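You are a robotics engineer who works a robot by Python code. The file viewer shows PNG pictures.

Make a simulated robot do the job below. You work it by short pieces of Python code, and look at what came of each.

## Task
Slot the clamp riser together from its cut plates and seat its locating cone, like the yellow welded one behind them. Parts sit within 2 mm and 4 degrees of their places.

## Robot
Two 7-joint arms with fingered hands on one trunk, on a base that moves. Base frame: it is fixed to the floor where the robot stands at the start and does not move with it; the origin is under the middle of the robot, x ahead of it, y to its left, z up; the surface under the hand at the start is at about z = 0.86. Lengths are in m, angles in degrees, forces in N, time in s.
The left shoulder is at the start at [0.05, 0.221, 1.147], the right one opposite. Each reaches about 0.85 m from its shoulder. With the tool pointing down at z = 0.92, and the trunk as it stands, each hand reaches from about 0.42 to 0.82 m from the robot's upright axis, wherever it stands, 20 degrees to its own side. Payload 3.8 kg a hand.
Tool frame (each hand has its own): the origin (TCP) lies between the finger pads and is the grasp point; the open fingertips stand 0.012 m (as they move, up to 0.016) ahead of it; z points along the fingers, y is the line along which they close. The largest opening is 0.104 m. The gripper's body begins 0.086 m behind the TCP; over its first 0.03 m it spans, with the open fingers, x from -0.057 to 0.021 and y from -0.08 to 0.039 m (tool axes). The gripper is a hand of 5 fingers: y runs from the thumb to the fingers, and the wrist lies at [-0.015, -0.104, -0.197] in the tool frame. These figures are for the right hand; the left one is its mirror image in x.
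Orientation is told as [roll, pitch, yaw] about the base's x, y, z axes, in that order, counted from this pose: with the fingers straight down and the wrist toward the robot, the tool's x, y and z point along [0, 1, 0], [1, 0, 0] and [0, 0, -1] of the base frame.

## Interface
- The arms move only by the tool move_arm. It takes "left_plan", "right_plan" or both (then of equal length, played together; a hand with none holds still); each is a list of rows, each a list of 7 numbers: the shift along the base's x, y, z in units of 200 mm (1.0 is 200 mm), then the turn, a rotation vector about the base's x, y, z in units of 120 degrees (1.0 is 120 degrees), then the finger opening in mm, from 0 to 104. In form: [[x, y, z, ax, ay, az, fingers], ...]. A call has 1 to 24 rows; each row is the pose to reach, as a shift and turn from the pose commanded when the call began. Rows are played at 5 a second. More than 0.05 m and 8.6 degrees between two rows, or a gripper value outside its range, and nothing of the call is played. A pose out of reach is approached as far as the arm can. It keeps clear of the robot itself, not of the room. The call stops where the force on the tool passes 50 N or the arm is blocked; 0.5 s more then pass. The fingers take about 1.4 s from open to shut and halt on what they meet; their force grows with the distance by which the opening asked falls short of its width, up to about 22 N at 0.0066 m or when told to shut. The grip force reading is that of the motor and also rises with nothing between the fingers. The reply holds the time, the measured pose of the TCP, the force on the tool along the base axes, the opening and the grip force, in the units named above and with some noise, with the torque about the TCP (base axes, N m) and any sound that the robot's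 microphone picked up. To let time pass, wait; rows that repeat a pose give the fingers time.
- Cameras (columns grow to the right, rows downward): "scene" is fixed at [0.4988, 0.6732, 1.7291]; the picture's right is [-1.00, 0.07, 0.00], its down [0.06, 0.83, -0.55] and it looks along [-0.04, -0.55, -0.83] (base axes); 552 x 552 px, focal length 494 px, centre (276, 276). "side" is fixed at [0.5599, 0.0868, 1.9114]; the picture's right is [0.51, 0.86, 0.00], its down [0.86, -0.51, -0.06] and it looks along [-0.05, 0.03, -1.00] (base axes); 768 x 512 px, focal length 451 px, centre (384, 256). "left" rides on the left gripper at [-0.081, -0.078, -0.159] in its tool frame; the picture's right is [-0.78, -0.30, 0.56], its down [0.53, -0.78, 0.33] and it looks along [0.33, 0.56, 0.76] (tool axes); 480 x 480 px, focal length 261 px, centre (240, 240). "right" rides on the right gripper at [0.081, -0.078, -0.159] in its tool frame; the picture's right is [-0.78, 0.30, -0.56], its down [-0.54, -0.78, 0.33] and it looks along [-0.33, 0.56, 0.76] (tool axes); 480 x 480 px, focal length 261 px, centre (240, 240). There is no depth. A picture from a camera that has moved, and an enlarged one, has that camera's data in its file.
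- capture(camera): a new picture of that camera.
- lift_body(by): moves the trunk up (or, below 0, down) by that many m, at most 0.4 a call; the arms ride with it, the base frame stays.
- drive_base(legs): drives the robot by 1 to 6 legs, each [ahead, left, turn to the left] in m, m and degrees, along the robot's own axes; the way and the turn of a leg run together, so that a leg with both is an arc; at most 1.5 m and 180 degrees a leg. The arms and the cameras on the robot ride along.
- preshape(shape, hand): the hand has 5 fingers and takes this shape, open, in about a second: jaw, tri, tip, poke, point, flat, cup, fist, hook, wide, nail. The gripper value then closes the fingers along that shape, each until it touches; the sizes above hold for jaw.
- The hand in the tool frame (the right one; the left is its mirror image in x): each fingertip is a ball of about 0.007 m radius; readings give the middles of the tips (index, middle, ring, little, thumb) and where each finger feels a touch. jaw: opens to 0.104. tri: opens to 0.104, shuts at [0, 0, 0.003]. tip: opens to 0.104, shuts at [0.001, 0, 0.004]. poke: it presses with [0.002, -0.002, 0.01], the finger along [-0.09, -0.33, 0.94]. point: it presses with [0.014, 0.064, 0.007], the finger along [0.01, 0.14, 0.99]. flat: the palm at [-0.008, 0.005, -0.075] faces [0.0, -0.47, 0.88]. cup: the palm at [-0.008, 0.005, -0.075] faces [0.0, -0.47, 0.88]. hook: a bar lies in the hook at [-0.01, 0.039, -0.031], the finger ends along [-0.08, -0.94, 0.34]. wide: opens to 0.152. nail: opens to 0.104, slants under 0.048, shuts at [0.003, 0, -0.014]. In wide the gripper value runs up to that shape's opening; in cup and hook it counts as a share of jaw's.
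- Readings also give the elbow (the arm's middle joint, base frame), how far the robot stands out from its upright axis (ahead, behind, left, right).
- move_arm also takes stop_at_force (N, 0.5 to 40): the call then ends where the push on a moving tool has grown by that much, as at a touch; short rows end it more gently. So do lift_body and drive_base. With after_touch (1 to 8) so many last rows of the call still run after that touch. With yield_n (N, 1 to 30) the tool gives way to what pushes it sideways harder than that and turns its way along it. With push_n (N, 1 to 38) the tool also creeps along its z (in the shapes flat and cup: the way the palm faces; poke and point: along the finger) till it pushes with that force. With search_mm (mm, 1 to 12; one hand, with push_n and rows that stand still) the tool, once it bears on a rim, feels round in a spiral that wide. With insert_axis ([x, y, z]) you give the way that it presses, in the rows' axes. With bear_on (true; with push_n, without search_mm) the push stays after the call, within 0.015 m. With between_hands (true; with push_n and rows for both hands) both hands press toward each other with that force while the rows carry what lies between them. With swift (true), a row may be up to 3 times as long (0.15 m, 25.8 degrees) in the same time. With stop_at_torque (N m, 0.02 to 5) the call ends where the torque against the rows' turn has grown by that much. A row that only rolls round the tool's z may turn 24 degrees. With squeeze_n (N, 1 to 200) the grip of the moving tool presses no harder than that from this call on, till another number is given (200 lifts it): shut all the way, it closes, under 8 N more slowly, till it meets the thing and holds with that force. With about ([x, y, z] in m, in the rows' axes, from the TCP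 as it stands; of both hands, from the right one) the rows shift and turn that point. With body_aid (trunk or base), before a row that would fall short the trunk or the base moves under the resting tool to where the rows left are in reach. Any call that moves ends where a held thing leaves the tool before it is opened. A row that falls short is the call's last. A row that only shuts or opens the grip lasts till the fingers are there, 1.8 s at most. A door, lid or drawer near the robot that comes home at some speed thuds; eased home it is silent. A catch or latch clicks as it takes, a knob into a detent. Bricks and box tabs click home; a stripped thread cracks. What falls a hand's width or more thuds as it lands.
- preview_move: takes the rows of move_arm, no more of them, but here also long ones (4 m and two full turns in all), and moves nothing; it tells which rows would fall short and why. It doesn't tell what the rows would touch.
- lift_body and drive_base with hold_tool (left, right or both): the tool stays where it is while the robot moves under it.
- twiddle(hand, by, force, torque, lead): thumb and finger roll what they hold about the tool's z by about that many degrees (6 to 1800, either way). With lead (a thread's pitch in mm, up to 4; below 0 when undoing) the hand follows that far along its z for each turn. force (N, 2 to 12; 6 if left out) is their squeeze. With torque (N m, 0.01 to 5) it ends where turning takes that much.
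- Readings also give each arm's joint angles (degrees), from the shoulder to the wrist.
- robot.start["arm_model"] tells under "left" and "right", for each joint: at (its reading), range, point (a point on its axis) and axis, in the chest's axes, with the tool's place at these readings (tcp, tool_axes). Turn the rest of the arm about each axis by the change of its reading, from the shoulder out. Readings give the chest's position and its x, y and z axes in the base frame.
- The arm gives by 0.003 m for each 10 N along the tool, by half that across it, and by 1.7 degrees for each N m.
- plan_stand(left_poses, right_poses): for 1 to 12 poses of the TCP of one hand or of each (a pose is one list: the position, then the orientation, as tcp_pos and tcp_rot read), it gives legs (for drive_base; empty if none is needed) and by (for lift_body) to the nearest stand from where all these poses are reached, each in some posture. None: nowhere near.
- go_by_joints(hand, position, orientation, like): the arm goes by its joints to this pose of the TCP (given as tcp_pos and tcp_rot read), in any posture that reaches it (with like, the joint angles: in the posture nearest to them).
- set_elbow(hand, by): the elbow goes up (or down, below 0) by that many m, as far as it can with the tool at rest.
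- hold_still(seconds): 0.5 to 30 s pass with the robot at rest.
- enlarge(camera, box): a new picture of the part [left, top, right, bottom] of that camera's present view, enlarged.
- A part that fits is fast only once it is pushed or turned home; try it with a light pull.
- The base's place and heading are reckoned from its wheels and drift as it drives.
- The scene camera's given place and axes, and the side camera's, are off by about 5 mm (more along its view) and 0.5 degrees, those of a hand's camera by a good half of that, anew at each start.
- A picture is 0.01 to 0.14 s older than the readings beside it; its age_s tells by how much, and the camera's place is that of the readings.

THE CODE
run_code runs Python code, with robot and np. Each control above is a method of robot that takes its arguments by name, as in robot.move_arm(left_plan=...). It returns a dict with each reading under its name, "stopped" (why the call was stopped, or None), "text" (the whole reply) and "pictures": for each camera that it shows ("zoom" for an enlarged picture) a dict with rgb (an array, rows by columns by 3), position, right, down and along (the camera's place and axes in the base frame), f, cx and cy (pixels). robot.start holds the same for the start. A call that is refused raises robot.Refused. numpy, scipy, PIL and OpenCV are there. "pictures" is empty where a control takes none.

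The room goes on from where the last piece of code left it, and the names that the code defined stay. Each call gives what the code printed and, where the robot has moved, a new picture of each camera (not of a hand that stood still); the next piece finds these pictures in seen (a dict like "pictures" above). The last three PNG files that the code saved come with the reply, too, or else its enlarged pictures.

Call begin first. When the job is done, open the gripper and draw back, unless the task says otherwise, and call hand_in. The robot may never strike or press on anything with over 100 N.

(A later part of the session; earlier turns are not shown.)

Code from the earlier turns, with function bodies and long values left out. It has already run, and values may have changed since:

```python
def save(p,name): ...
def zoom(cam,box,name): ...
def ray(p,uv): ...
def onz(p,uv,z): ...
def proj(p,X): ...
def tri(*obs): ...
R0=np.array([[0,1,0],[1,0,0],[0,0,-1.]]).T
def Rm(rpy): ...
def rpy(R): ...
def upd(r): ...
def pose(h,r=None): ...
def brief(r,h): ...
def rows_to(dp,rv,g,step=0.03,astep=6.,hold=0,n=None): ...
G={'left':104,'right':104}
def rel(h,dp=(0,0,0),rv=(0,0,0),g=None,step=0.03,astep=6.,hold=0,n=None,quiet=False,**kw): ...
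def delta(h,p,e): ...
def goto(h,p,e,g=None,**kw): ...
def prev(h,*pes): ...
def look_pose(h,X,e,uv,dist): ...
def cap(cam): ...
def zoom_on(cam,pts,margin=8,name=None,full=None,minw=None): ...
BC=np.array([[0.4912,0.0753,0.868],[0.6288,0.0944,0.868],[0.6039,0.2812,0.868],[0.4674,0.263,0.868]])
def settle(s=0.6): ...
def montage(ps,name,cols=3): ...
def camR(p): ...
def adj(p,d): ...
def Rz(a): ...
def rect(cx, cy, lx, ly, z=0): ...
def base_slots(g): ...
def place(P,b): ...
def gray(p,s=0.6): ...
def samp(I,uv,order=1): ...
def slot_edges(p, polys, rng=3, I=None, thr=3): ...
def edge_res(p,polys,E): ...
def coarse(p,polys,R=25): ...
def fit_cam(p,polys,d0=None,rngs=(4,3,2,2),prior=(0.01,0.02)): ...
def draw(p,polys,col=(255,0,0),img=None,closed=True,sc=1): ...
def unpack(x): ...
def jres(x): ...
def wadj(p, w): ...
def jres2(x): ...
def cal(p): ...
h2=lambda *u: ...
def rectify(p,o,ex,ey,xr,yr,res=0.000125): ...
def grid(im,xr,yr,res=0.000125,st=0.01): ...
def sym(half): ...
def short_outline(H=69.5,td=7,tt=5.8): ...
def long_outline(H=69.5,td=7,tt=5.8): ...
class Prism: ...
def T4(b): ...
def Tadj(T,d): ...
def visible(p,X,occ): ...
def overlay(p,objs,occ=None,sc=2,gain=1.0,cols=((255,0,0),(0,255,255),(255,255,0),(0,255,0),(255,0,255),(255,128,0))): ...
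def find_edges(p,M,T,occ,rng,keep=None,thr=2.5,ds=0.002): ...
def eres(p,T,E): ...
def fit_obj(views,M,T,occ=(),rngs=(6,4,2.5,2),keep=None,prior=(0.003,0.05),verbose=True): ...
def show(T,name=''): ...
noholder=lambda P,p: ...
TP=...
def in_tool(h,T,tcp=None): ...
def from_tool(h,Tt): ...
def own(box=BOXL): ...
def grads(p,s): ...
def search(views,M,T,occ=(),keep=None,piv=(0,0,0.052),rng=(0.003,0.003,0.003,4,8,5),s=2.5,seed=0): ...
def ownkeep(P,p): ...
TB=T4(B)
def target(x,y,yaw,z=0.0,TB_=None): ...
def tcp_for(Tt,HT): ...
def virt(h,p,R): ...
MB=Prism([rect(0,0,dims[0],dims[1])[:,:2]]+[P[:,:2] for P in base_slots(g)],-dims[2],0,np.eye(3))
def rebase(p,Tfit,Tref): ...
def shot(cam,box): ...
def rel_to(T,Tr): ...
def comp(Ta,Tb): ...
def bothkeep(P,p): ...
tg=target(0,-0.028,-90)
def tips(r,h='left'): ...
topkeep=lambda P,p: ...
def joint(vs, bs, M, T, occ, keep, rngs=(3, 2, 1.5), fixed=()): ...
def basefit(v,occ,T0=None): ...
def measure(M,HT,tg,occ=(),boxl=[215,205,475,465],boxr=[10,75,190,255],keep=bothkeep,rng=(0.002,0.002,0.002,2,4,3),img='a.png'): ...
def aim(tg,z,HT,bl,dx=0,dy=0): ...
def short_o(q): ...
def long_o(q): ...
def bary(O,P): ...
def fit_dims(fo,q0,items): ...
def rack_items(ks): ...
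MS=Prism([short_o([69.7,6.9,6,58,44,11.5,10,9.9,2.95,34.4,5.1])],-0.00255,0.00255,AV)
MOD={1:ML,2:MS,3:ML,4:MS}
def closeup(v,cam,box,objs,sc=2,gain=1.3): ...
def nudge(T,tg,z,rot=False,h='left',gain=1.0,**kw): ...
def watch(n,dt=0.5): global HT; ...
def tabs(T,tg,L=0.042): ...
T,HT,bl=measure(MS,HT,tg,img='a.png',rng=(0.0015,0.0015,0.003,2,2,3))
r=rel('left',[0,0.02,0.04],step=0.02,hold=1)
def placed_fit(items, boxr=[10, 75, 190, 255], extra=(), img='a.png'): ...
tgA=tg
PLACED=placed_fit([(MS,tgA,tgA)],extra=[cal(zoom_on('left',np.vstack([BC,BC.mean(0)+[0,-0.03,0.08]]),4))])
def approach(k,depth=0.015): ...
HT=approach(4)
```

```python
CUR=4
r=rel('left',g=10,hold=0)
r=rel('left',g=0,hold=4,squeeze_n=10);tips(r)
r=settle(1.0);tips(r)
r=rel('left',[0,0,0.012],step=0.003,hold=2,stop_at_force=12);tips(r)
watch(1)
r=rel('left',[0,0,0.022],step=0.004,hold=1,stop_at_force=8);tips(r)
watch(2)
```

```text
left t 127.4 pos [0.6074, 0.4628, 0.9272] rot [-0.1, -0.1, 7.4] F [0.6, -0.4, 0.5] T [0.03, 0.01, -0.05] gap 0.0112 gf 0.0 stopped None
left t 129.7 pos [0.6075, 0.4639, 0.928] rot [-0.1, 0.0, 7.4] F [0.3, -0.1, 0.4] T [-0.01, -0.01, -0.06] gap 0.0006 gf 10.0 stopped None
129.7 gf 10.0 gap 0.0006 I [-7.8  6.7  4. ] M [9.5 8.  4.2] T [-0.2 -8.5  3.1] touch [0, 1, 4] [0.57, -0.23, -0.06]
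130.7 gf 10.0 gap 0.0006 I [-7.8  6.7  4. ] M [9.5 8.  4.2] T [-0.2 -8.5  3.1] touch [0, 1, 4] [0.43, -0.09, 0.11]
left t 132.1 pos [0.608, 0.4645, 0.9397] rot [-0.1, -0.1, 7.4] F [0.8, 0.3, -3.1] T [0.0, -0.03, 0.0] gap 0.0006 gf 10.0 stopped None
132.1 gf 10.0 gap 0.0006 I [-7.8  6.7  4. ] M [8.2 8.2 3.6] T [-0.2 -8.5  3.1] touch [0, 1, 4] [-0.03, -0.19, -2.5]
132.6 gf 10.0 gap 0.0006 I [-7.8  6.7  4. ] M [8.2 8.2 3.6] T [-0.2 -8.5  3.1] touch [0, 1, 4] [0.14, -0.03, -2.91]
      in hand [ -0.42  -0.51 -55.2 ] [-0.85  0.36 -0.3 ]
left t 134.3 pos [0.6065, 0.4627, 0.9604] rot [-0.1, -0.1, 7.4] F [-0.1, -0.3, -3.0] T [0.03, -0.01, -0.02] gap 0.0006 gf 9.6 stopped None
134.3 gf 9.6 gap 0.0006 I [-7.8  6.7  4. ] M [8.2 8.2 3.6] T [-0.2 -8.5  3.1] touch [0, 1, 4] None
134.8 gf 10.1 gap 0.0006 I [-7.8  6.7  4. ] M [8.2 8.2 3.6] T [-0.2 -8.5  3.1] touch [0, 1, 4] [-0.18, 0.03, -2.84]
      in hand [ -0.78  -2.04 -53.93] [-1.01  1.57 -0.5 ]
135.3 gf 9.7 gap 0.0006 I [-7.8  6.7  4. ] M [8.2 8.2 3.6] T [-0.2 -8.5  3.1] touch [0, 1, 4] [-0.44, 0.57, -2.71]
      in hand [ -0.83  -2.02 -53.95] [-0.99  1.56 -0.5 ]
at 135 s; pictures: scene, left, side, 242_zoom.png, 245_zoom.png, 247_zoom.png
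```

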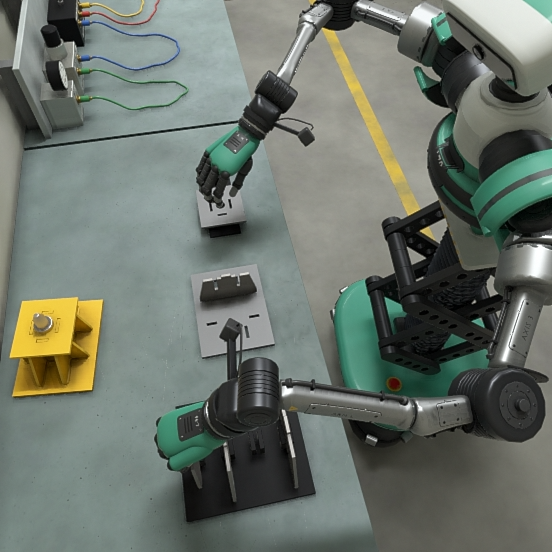

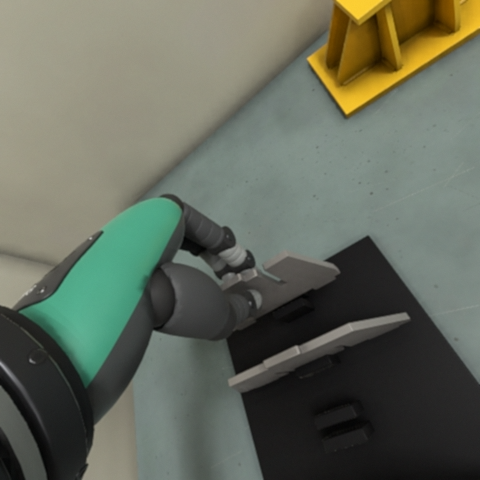

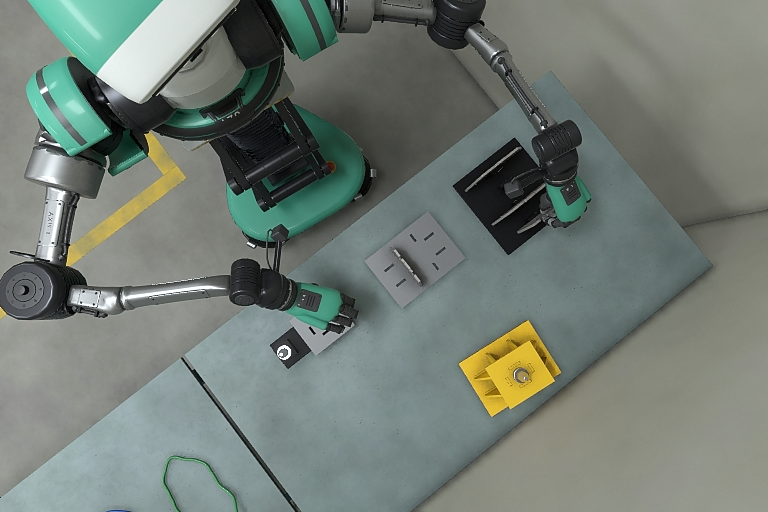

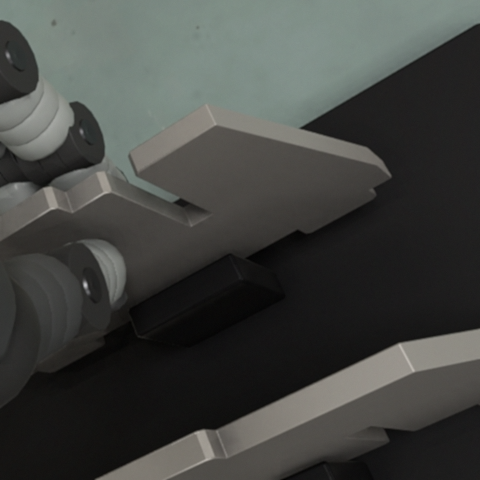

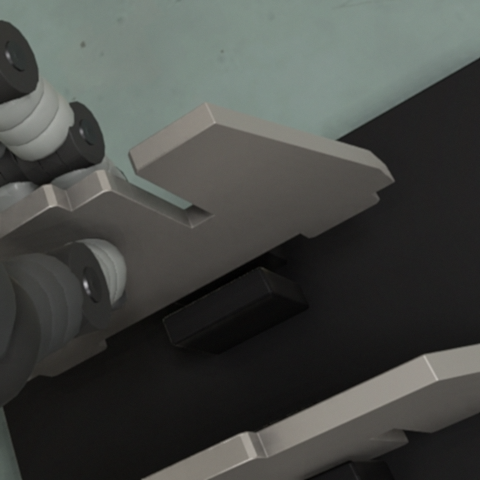

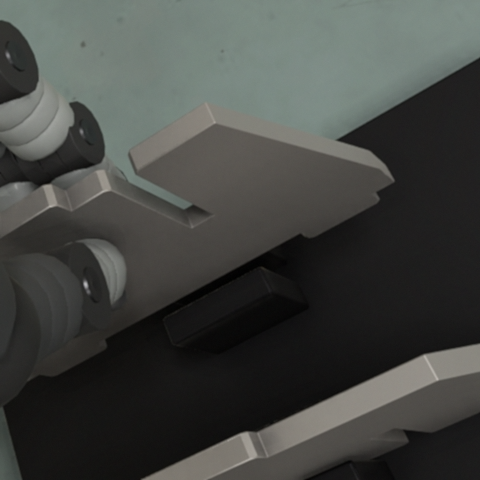

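```python
tg=tgB=target(0,0.028,-90)
r=rel('left',[0,0,0.075],step=0.012)
p,R=aim(tg,0.11,HT,TB)
r=goto('left',p,R,step=0.02,astep=5,hold=0);tips(r)
p,R=aim(tg,0.02,HT,TB)
r=goto('left',p,R,step=0.012,hold=2);tips(r)
r=settle(0.5);tips(r)
BL2=[215,170,445,400];BR2=[5,60,185,240]
T,HT,bl=measure(MS,HT,tg,PLACED,BL2,BR2,rng=(0.003,0.003,0.003,3,4,5));tabs(T,tg)
```

```text
left t 137.1 pos [0.6068, 0.4653, 1.0379] rot [-0.2, -0.1, 7.4] F [0.2, 0.9, -1.8] T [-0.01, 0.0, 0.0] gap 0.0006 gf 10.4 stopped None
left t 141.1 pos [0.5447, 0.2055, 1.0288] rot [1.1, -1.2, -82.3] F [0.2, -0.1, -3.7] T [0.02, -0.01, 0.0] gap 0.0006 gf 10.4 stopped None
141.1 gf 10.4 gap 0.0006 I [-7.8  6.7  4. ] M [8.2 8.2 3.6] T [-0.2 -8.5  3.1] touch [0, 1, 4] None
left t 143.2 pos [0.5448, 0.209, 0.9413] rot [0.9, -1.7, -82.1] F [0.1, -0.7, -2.7] T [0.04, 0.0, 0.0] gap 0.0006 gf 10.5 stopped None
143.2 gf 10.5 gap 0.0006 I [-7.8  6.7  4. ] M [8.2 8.2 3.6] T [-0.2 -8.5  3.1] touch [0, 1, 4] [0.1, 0.0, -2.83]
143.7 gf 9.8 gap 0.0006 I [-7.8  6.7  4. ] M [8.2 8.2 3.6] T [-0.2 -8.5  3.1] touch [0, 1, 4] [-0.18, 0.27, -3.04]
  joint [(224, 0.1, 0.29), (153, 0.08, 0.14)]
base(left) [545.29 178.48 867.69] [ 0.   -0.01  7.46]
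base(right) [546.05 179.64 866.39] [0.03 0.01 7.42]
PLATE-TARGET [-1.22  1.35 18.94] [-0.02  0.47  0.12]
in hand [ -0.44  -3.02 -54.74] [-0.92  2.17 -0.35]
   tabs near [-1.19  1.35 12.05] far [-1.37  1.35 12.02]
at 144 s; pictures: scene, left, side, a.png
```

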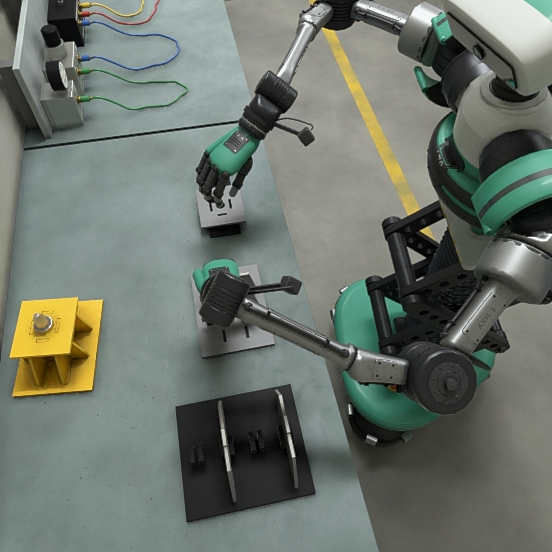

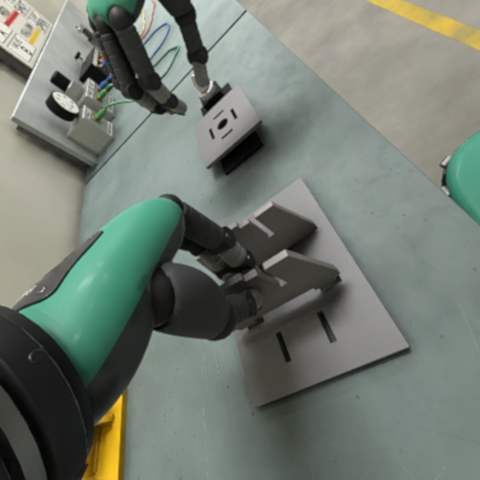

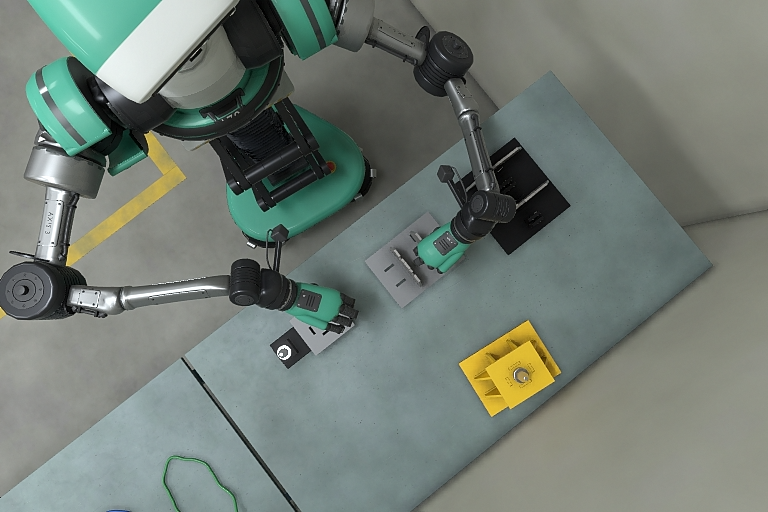

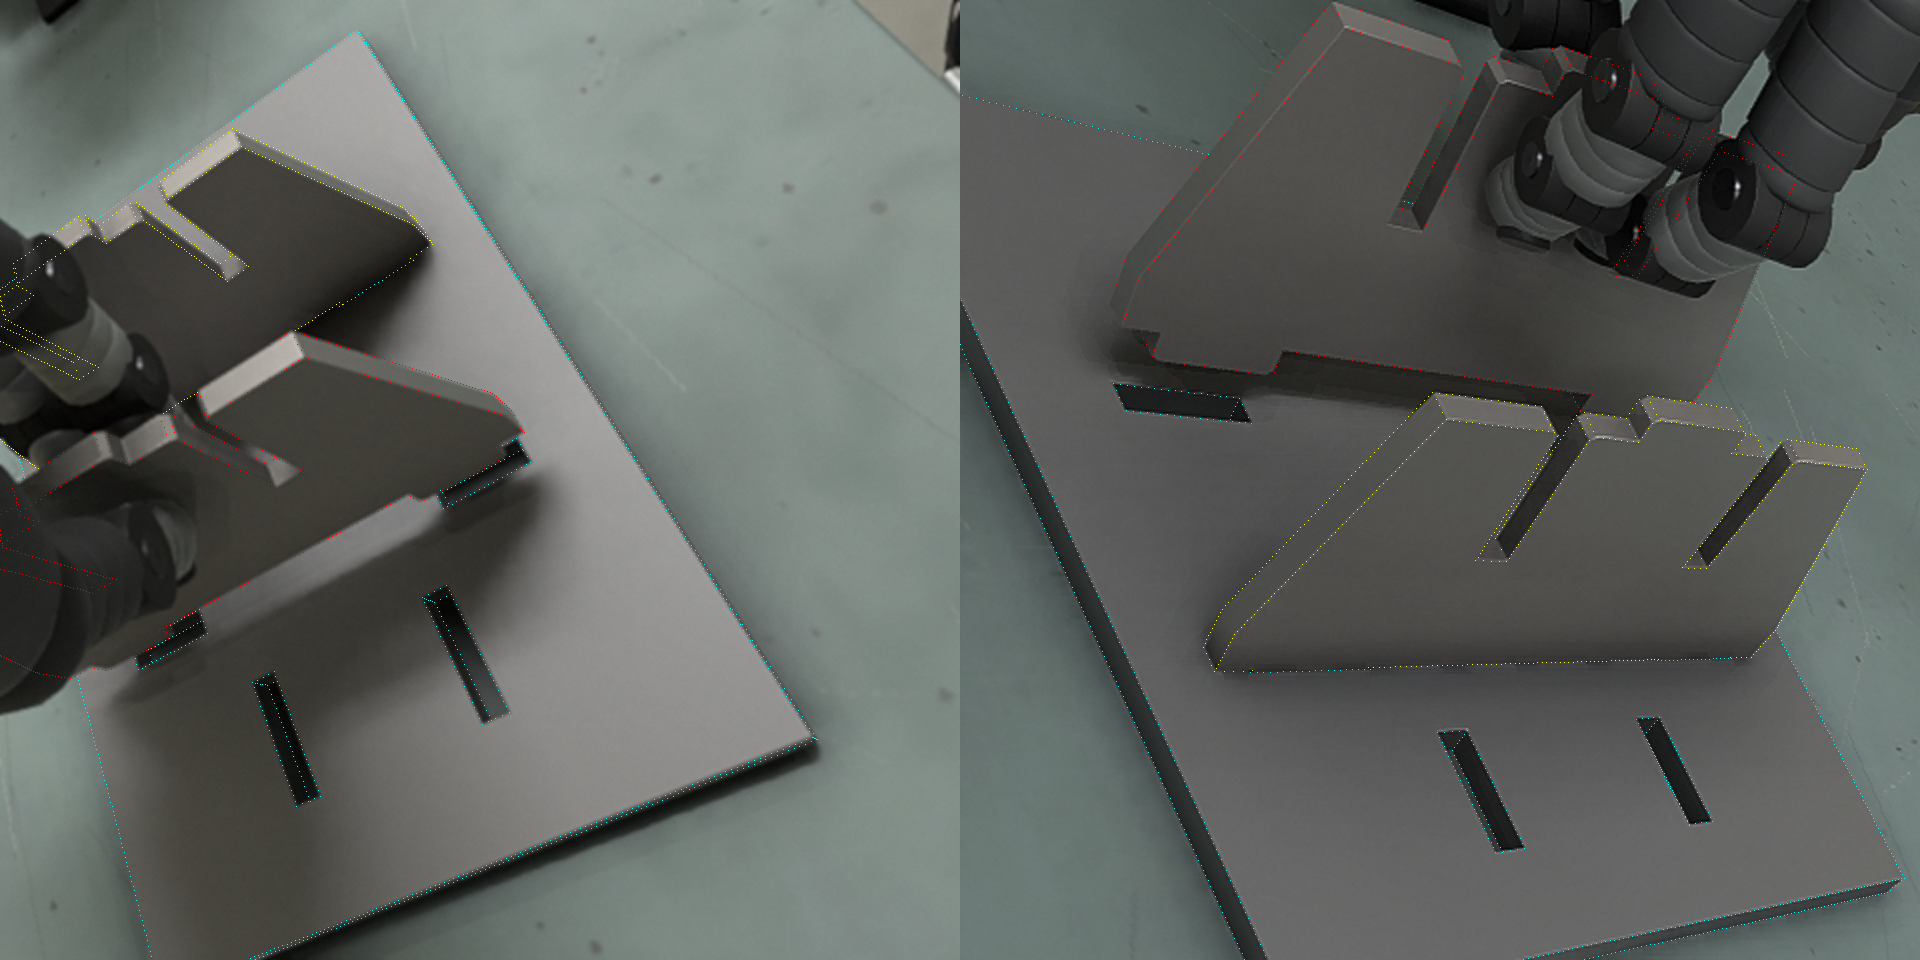

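```python
r=nudge(T,tg,0.0092,n=4,hold=2);tips(r)
T,HT,bl=measure(MS,HT,tg,PLACED,BL2,BR2,rng=(0.002,0.002,0.002,2,2,4));tabs(T,tg)
```

```text
nudge [-1.1793 -1.3881 -9.7356] [0. 0. 0.]
left t 145.0 pos [0.5438, 0.2067, 0.9306] rot [0.9, -1.7, -82.1] F [0.4, 0.1, -2.7] T [0.0, 0.02, 0.01] gap 0.0 gf 10.1 stopped None
145.0 gf 10.1 gap 0.0 I [-9.2  7.   3.9] M [8.2 8.2 3.6] T [-0.2 -8.5  3.1] touch [0, 1, 4] [0.25, 0.46, -2.66]
  joint [(212, 0.11, 0.26), (132, 0.08, 0.14)]
base(left) [547.56 178.61 866.07] [-0.01 -0.    7.48]
base(right) [546.05 179.63 866.55] [0.03 0.01 7.41]
PLATE-TARGET [ 0.58 -0.71  8.36] [-0.34 -0.52 -0.95]
in hand [ -0.75  -1.53 -56.16] [-1.28  1.15 -1.38]
   tabs near [-0.06 -0.75  1.7 ] far [ 1.34 -0.76  1.21]
at 145 s; pictures: scene, left, side, a.png
```

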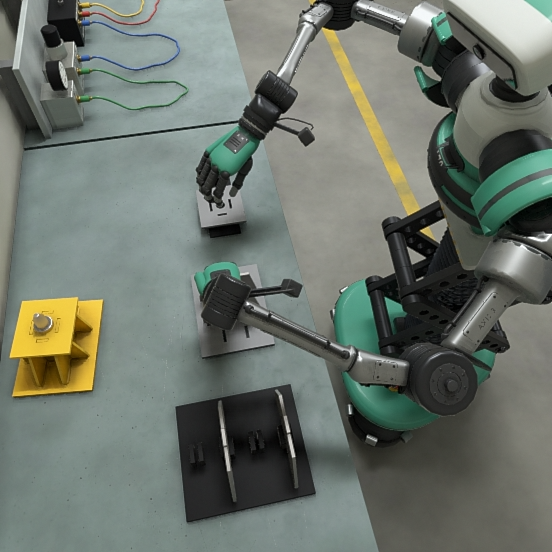

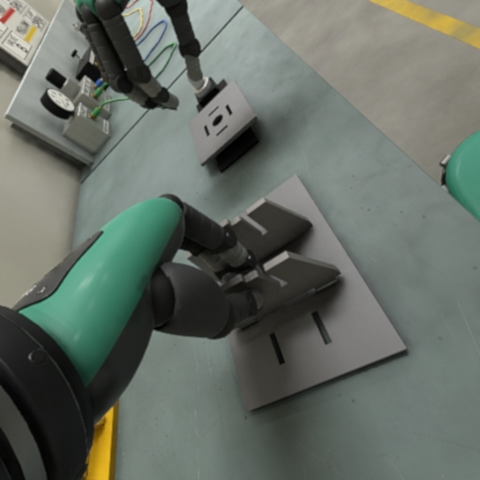

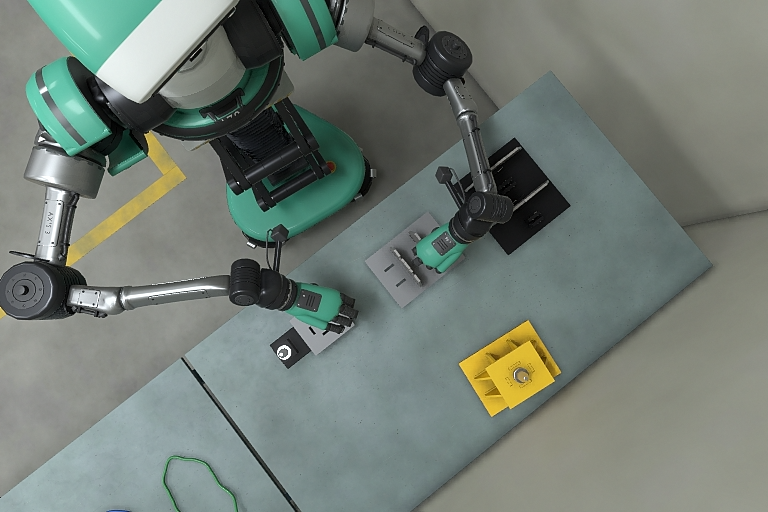

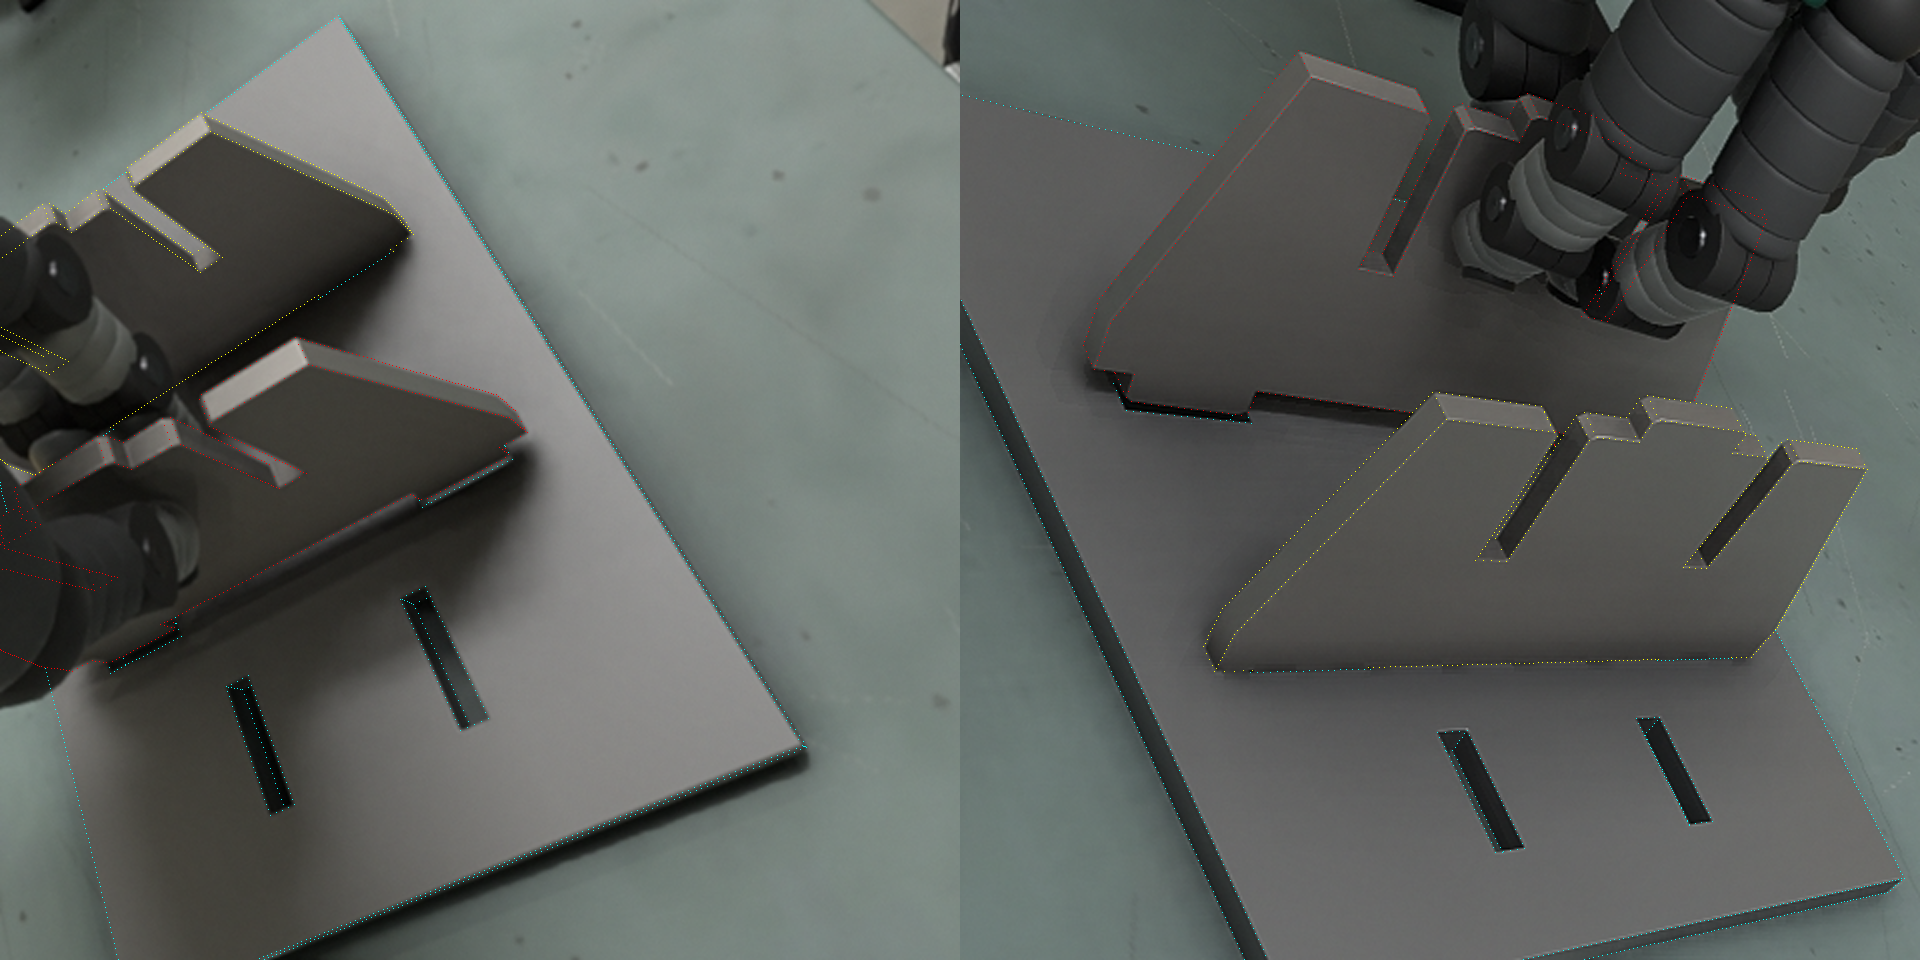

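```python
r=nudge(T,tg,0.0083,rot='yaw',n=2,hold=2);tips(r)
T,HT,bl=measure(MS,HT,tg,PLACED,BL2,BR2,rng=(0.002,0.002,0.002,2,2,4));a,b=tabs(T,tg)
```

```text
nudge [ 0.6214  0.6891 -0.058 ] [0.     0.     0.9502]
left t 145.9 pos [0.5437, 0.2084, 0.9304] rot [0.9, -1.8, -80.8] F [-0.2, 0.8, -3.1] T [0.03, 0.01, 0.03] gap 0.0 gf 10.0 stopped None
145.9 gf 10.0 gap 0.0 I [-9.2  7.   3.9] M [8.2 8.2 3.6] T [-0.2 -8.5  3.1] touch [0, 1, 4] [0.18, -0.4, -2.67]
  joint [(211, 0.1, 0.28), (142, 0.07, 0.13)]
base(left) [546.09 178.04 866.33] [-0.01 -0.01  7.43]
base(right) [546.05 179.68 866.59] [0.03 0.02 7.41]
PLATE-TARGET [-0.65 -0.05  7.44] [-0.42 -0.66  0.22]
in hand [ -0.06  -2.55 -56.62] [-1.35  1.11 -1.57]
   tabs near [-0.41 -0.1   0.85] far [-0.72 -0.1   0.24]
at 146 s; pictures: scene, side, a.png
```

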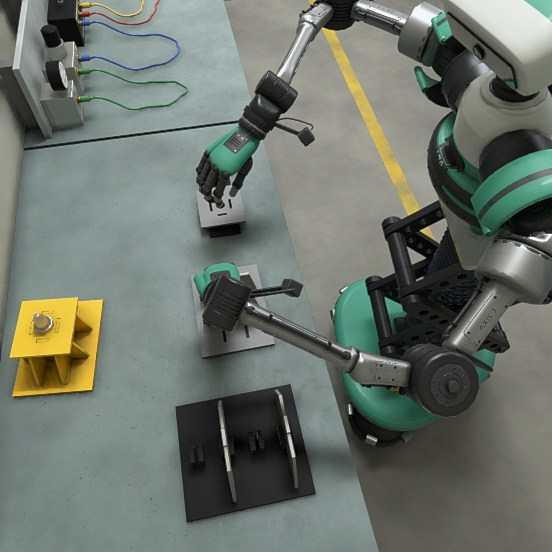

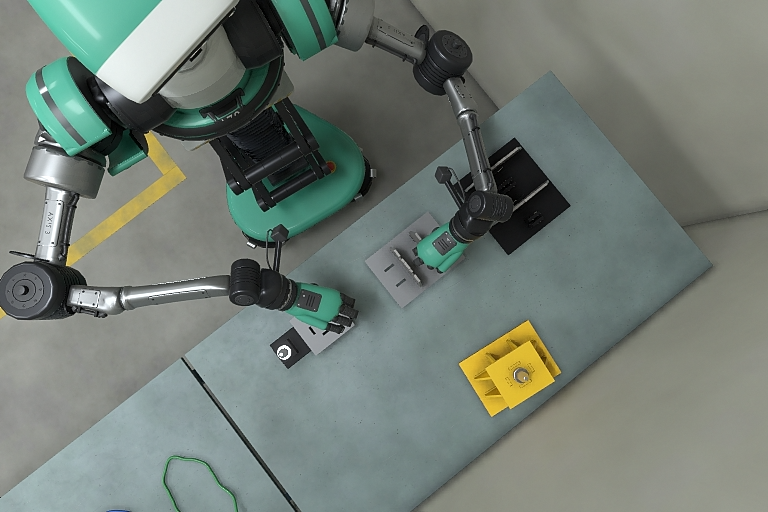

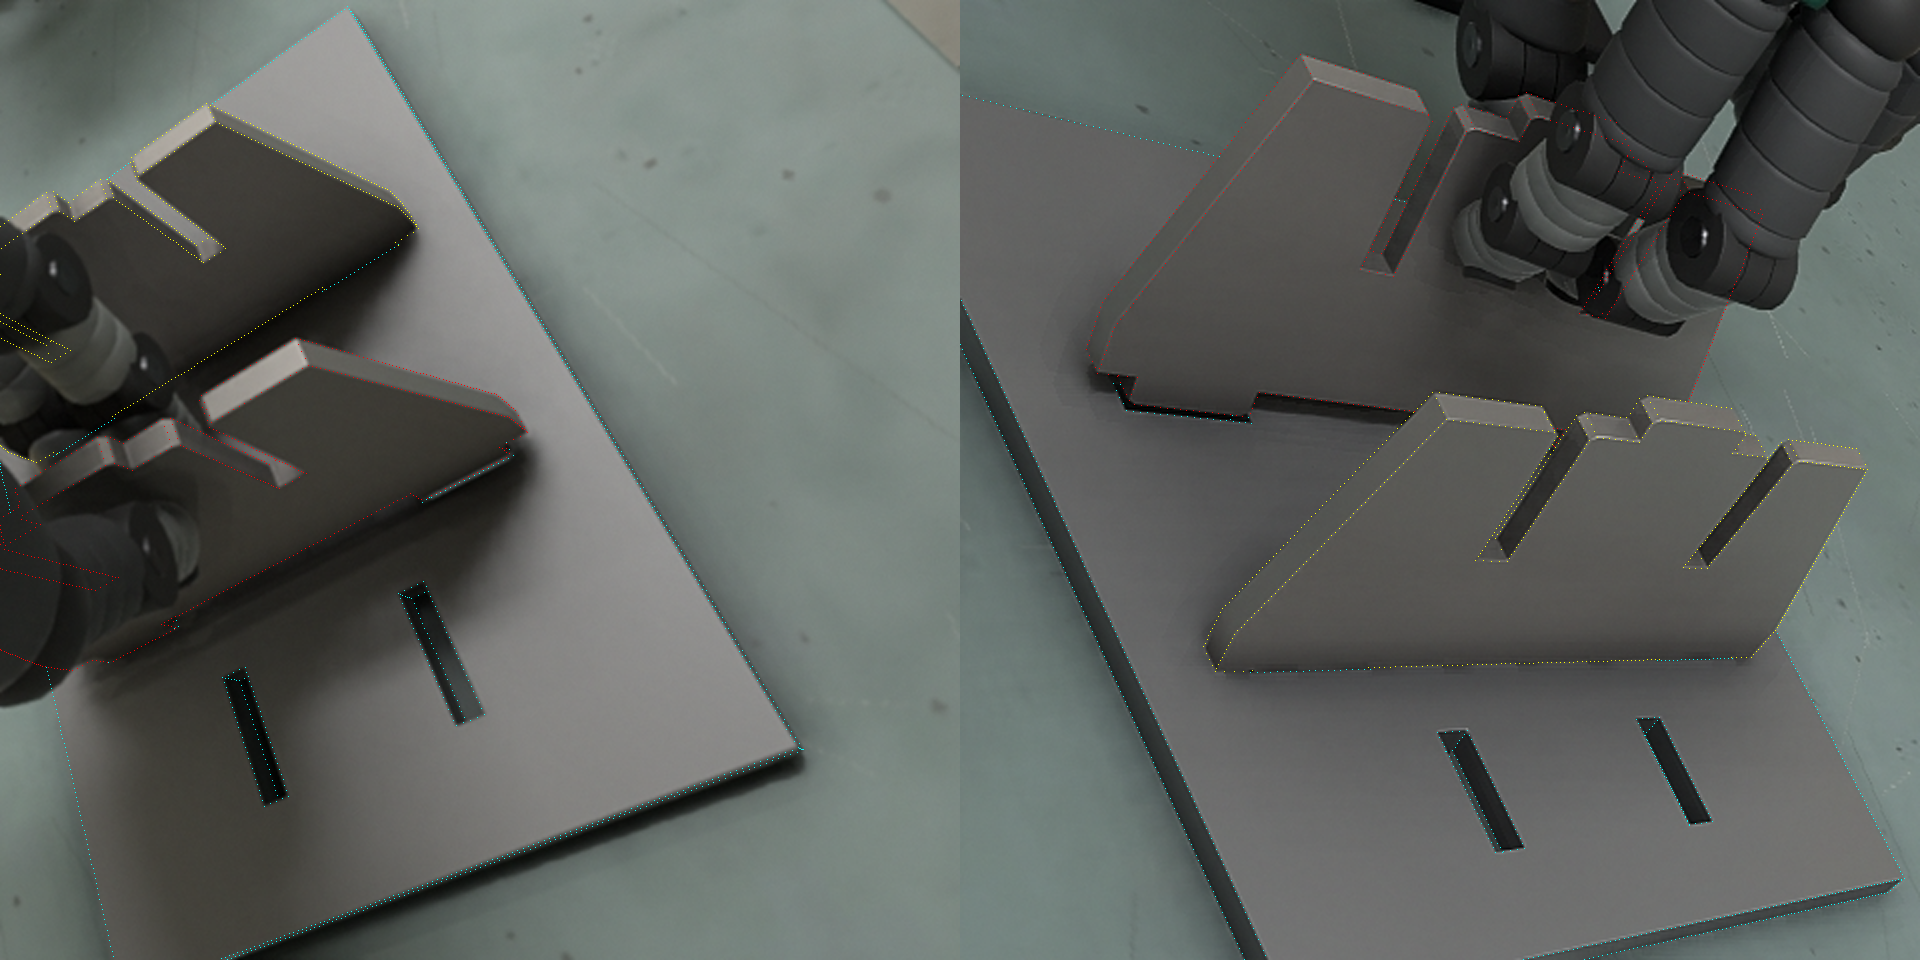

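```python
def path(tg,pts,h='left',**kw):
    rows=[]
    for q_ in pts:
        d=tg[0]@np.array(q_[:3])*1e-3;yw=q_[3] if len(q_)>3 else 0
        rows.append([float(x) for x in list(d/0.2)+[0,0,yw/120,G[h]]])
    r=upd(robot.move_arm(**{h+'_plan':rows},**kw));brief(r,h);return r
r=path(tg,[(0.5,0,0),(0.5,0,0),(0.55,0,-1),(0.6,0,-2.5),(0.6,0,-4),(0.6,0,-4)],stop_at_force=4);tips(r)
T,HT,bl=measure(MS,HT,tg,PLACED,BL2,BR2,rng=(0.002,0.002,0.003,2,2,3));a,b=tabs(T,tg)
```

```text
left t 147.3 pos [0.544, 0.2068, 0.9283] rot [0.9, -1.8, -80.8] F [-0.2, 1.0, -2.5] T [0.06, -0.02, -0.02] gap 0.0 gf 10.0 stopped None
147.3 gf 10.0 gap 0.0 I [-9.2  7.   3.9] M [8.2 8.2 3.6] T [-0.2 -8.5  3.1] touch [0, 1, 4] None
  joint [(211, 0.12, 0.21), (123, 0.06, 0.14)]
base(left) [547.65 178.28 866.96] [ 0.01 -0.02  7.55]
base(right) [546.08 179.62 866.43] [0.02 0.02 7.41]
PLATE-TARGET [0.33 0.14 4.97] [-0.55  0.32  0.12]
in hand [ -0.68  -0.9  -56.37] [-1.48  2.11 -1.56]
   tabs near [ 0.39  0.08 -1.53] far [ 0.2   0.08 -2.34]
at 147 s; pictures: scene, side, a.png
```

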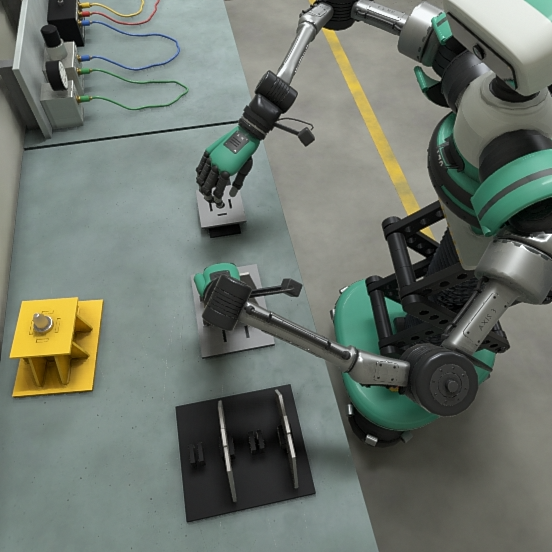

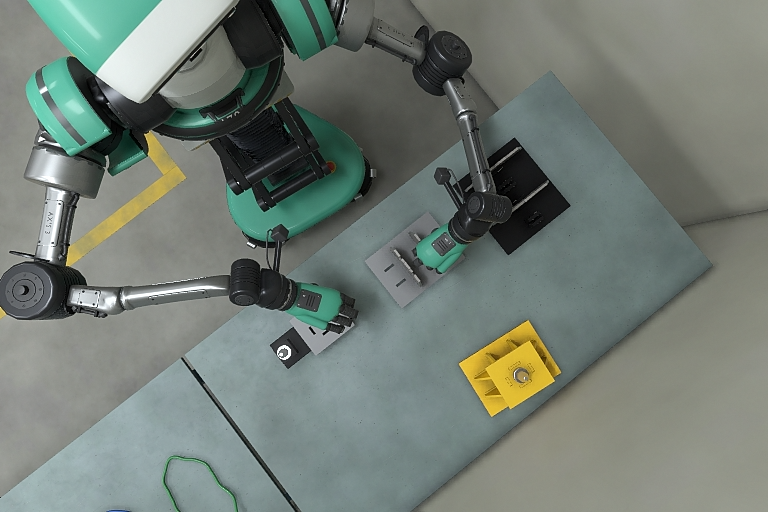

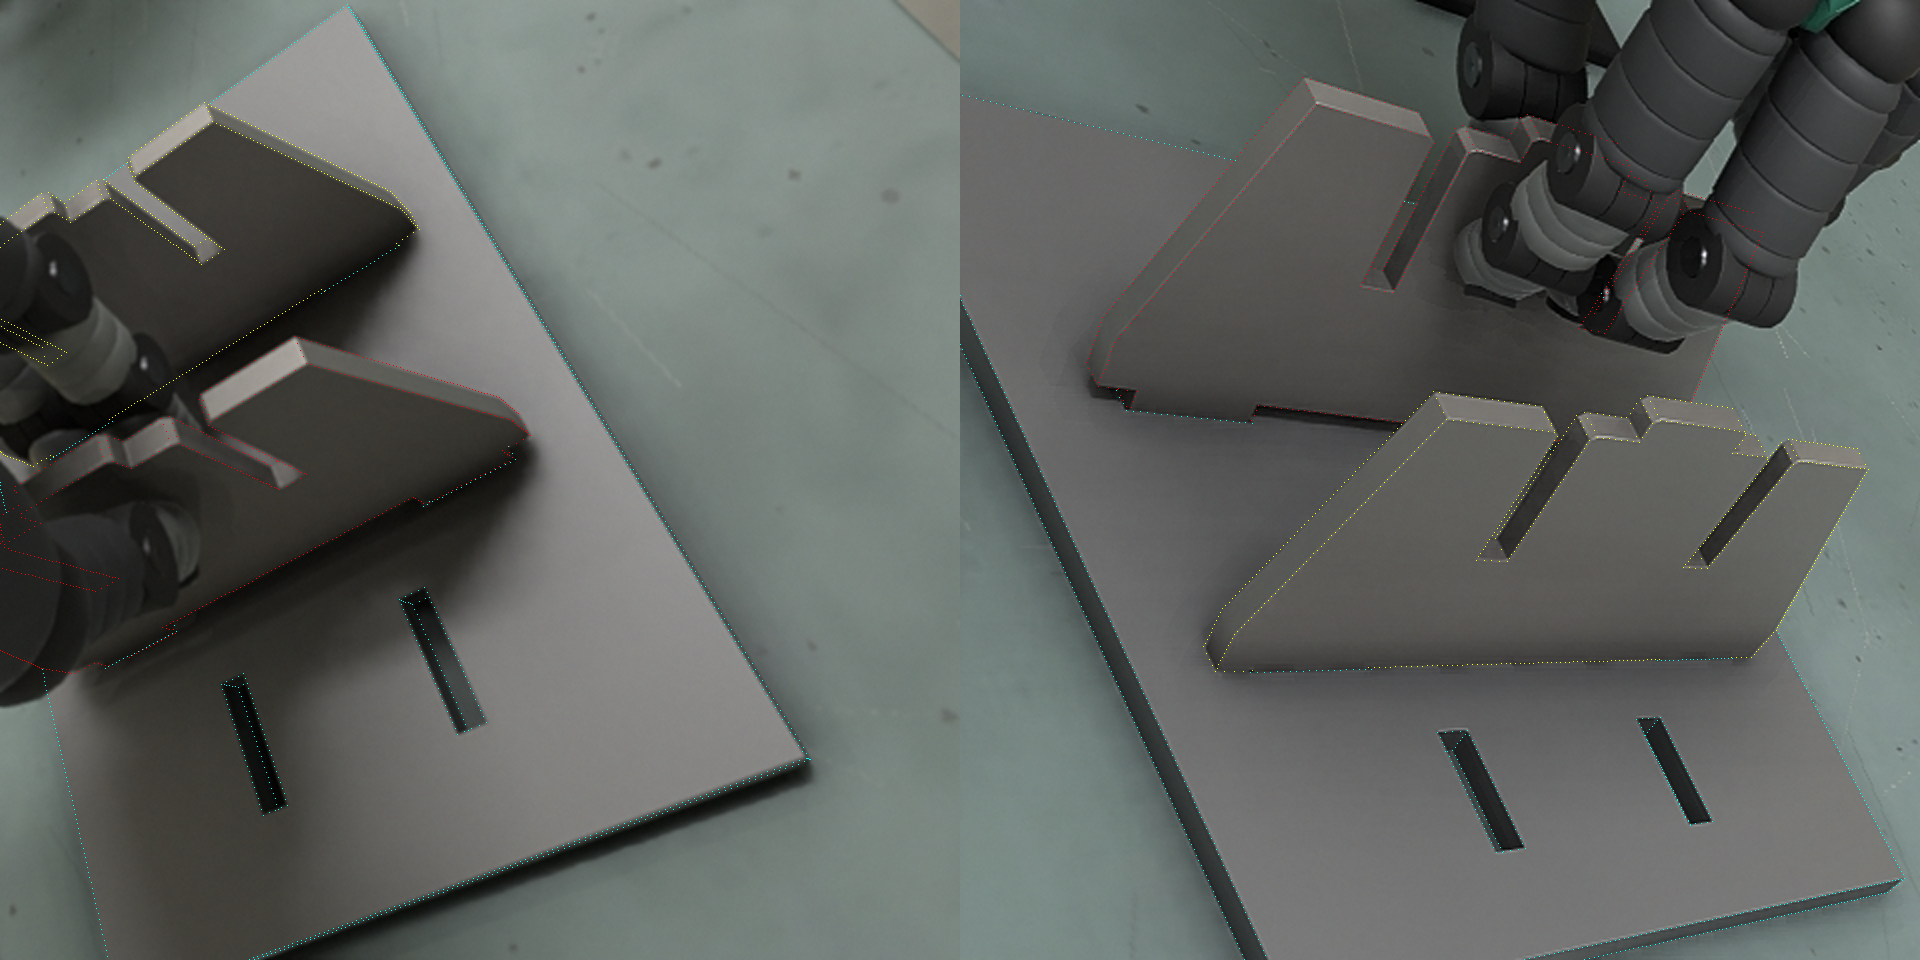

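```python
r=path(tg,[(-0.3,0,-1),(-0.4,0,-2),(-0.4,0,-3.5),(-0.4,0,-5),(-0.4,0,-6.5),(-0.4,0,-6.5),(-0.4,0,-6.5)],stop_at_force=5);tips(r)
T,HT,bl=measure(MS,HT,tg,PLACED,BL2,BR2,rng=(0.002,0.002,0.003,2,2,3));a,b=tabs(T,tg)
```

```text
left t 149.4 pos [0.5437, 0.2072, 0.9242] rot [0.9, -1.8, -80.8] F [0.0, 0.3, -0.9] T [0.0, -0.04, 0.0] gap 0.0 gf 10.3 stopped stopped in row 7 (left hand): the force on the tool changed by as much as was asked; the commanded pose now lies on the row's line, as far along as the tool got
149.4 gf 10.3 gap 0.0 I [-9.2  7.   3.9] M [8.9 8.3 4. ] T [-0.2 -8.5  3.1] touch [0, 1, 4] [0.12, -0.16, 1.69]
  joint [(195, 0.1, 0.23), (118, 0.06, 0.17)]
base(left) [546.47 177.2  867.08] [ 0.   -0.02  7.49]
base(right) [546.03 179.6  866.45] [0.02 0.02 7.42]
PLATE-TARGET [-0.36  0.52  0.5 ] [ 0.17 -0.05  0.24]
in hand [ -0.05  -1.59 -56.63] [-0.76  1.73 -1.5 ]
   tabs near [-0.18  0.54 -6.52] far [-0.53  0.54 -6.28]
at 149 s; pictures: scene, left, side, a.png
```

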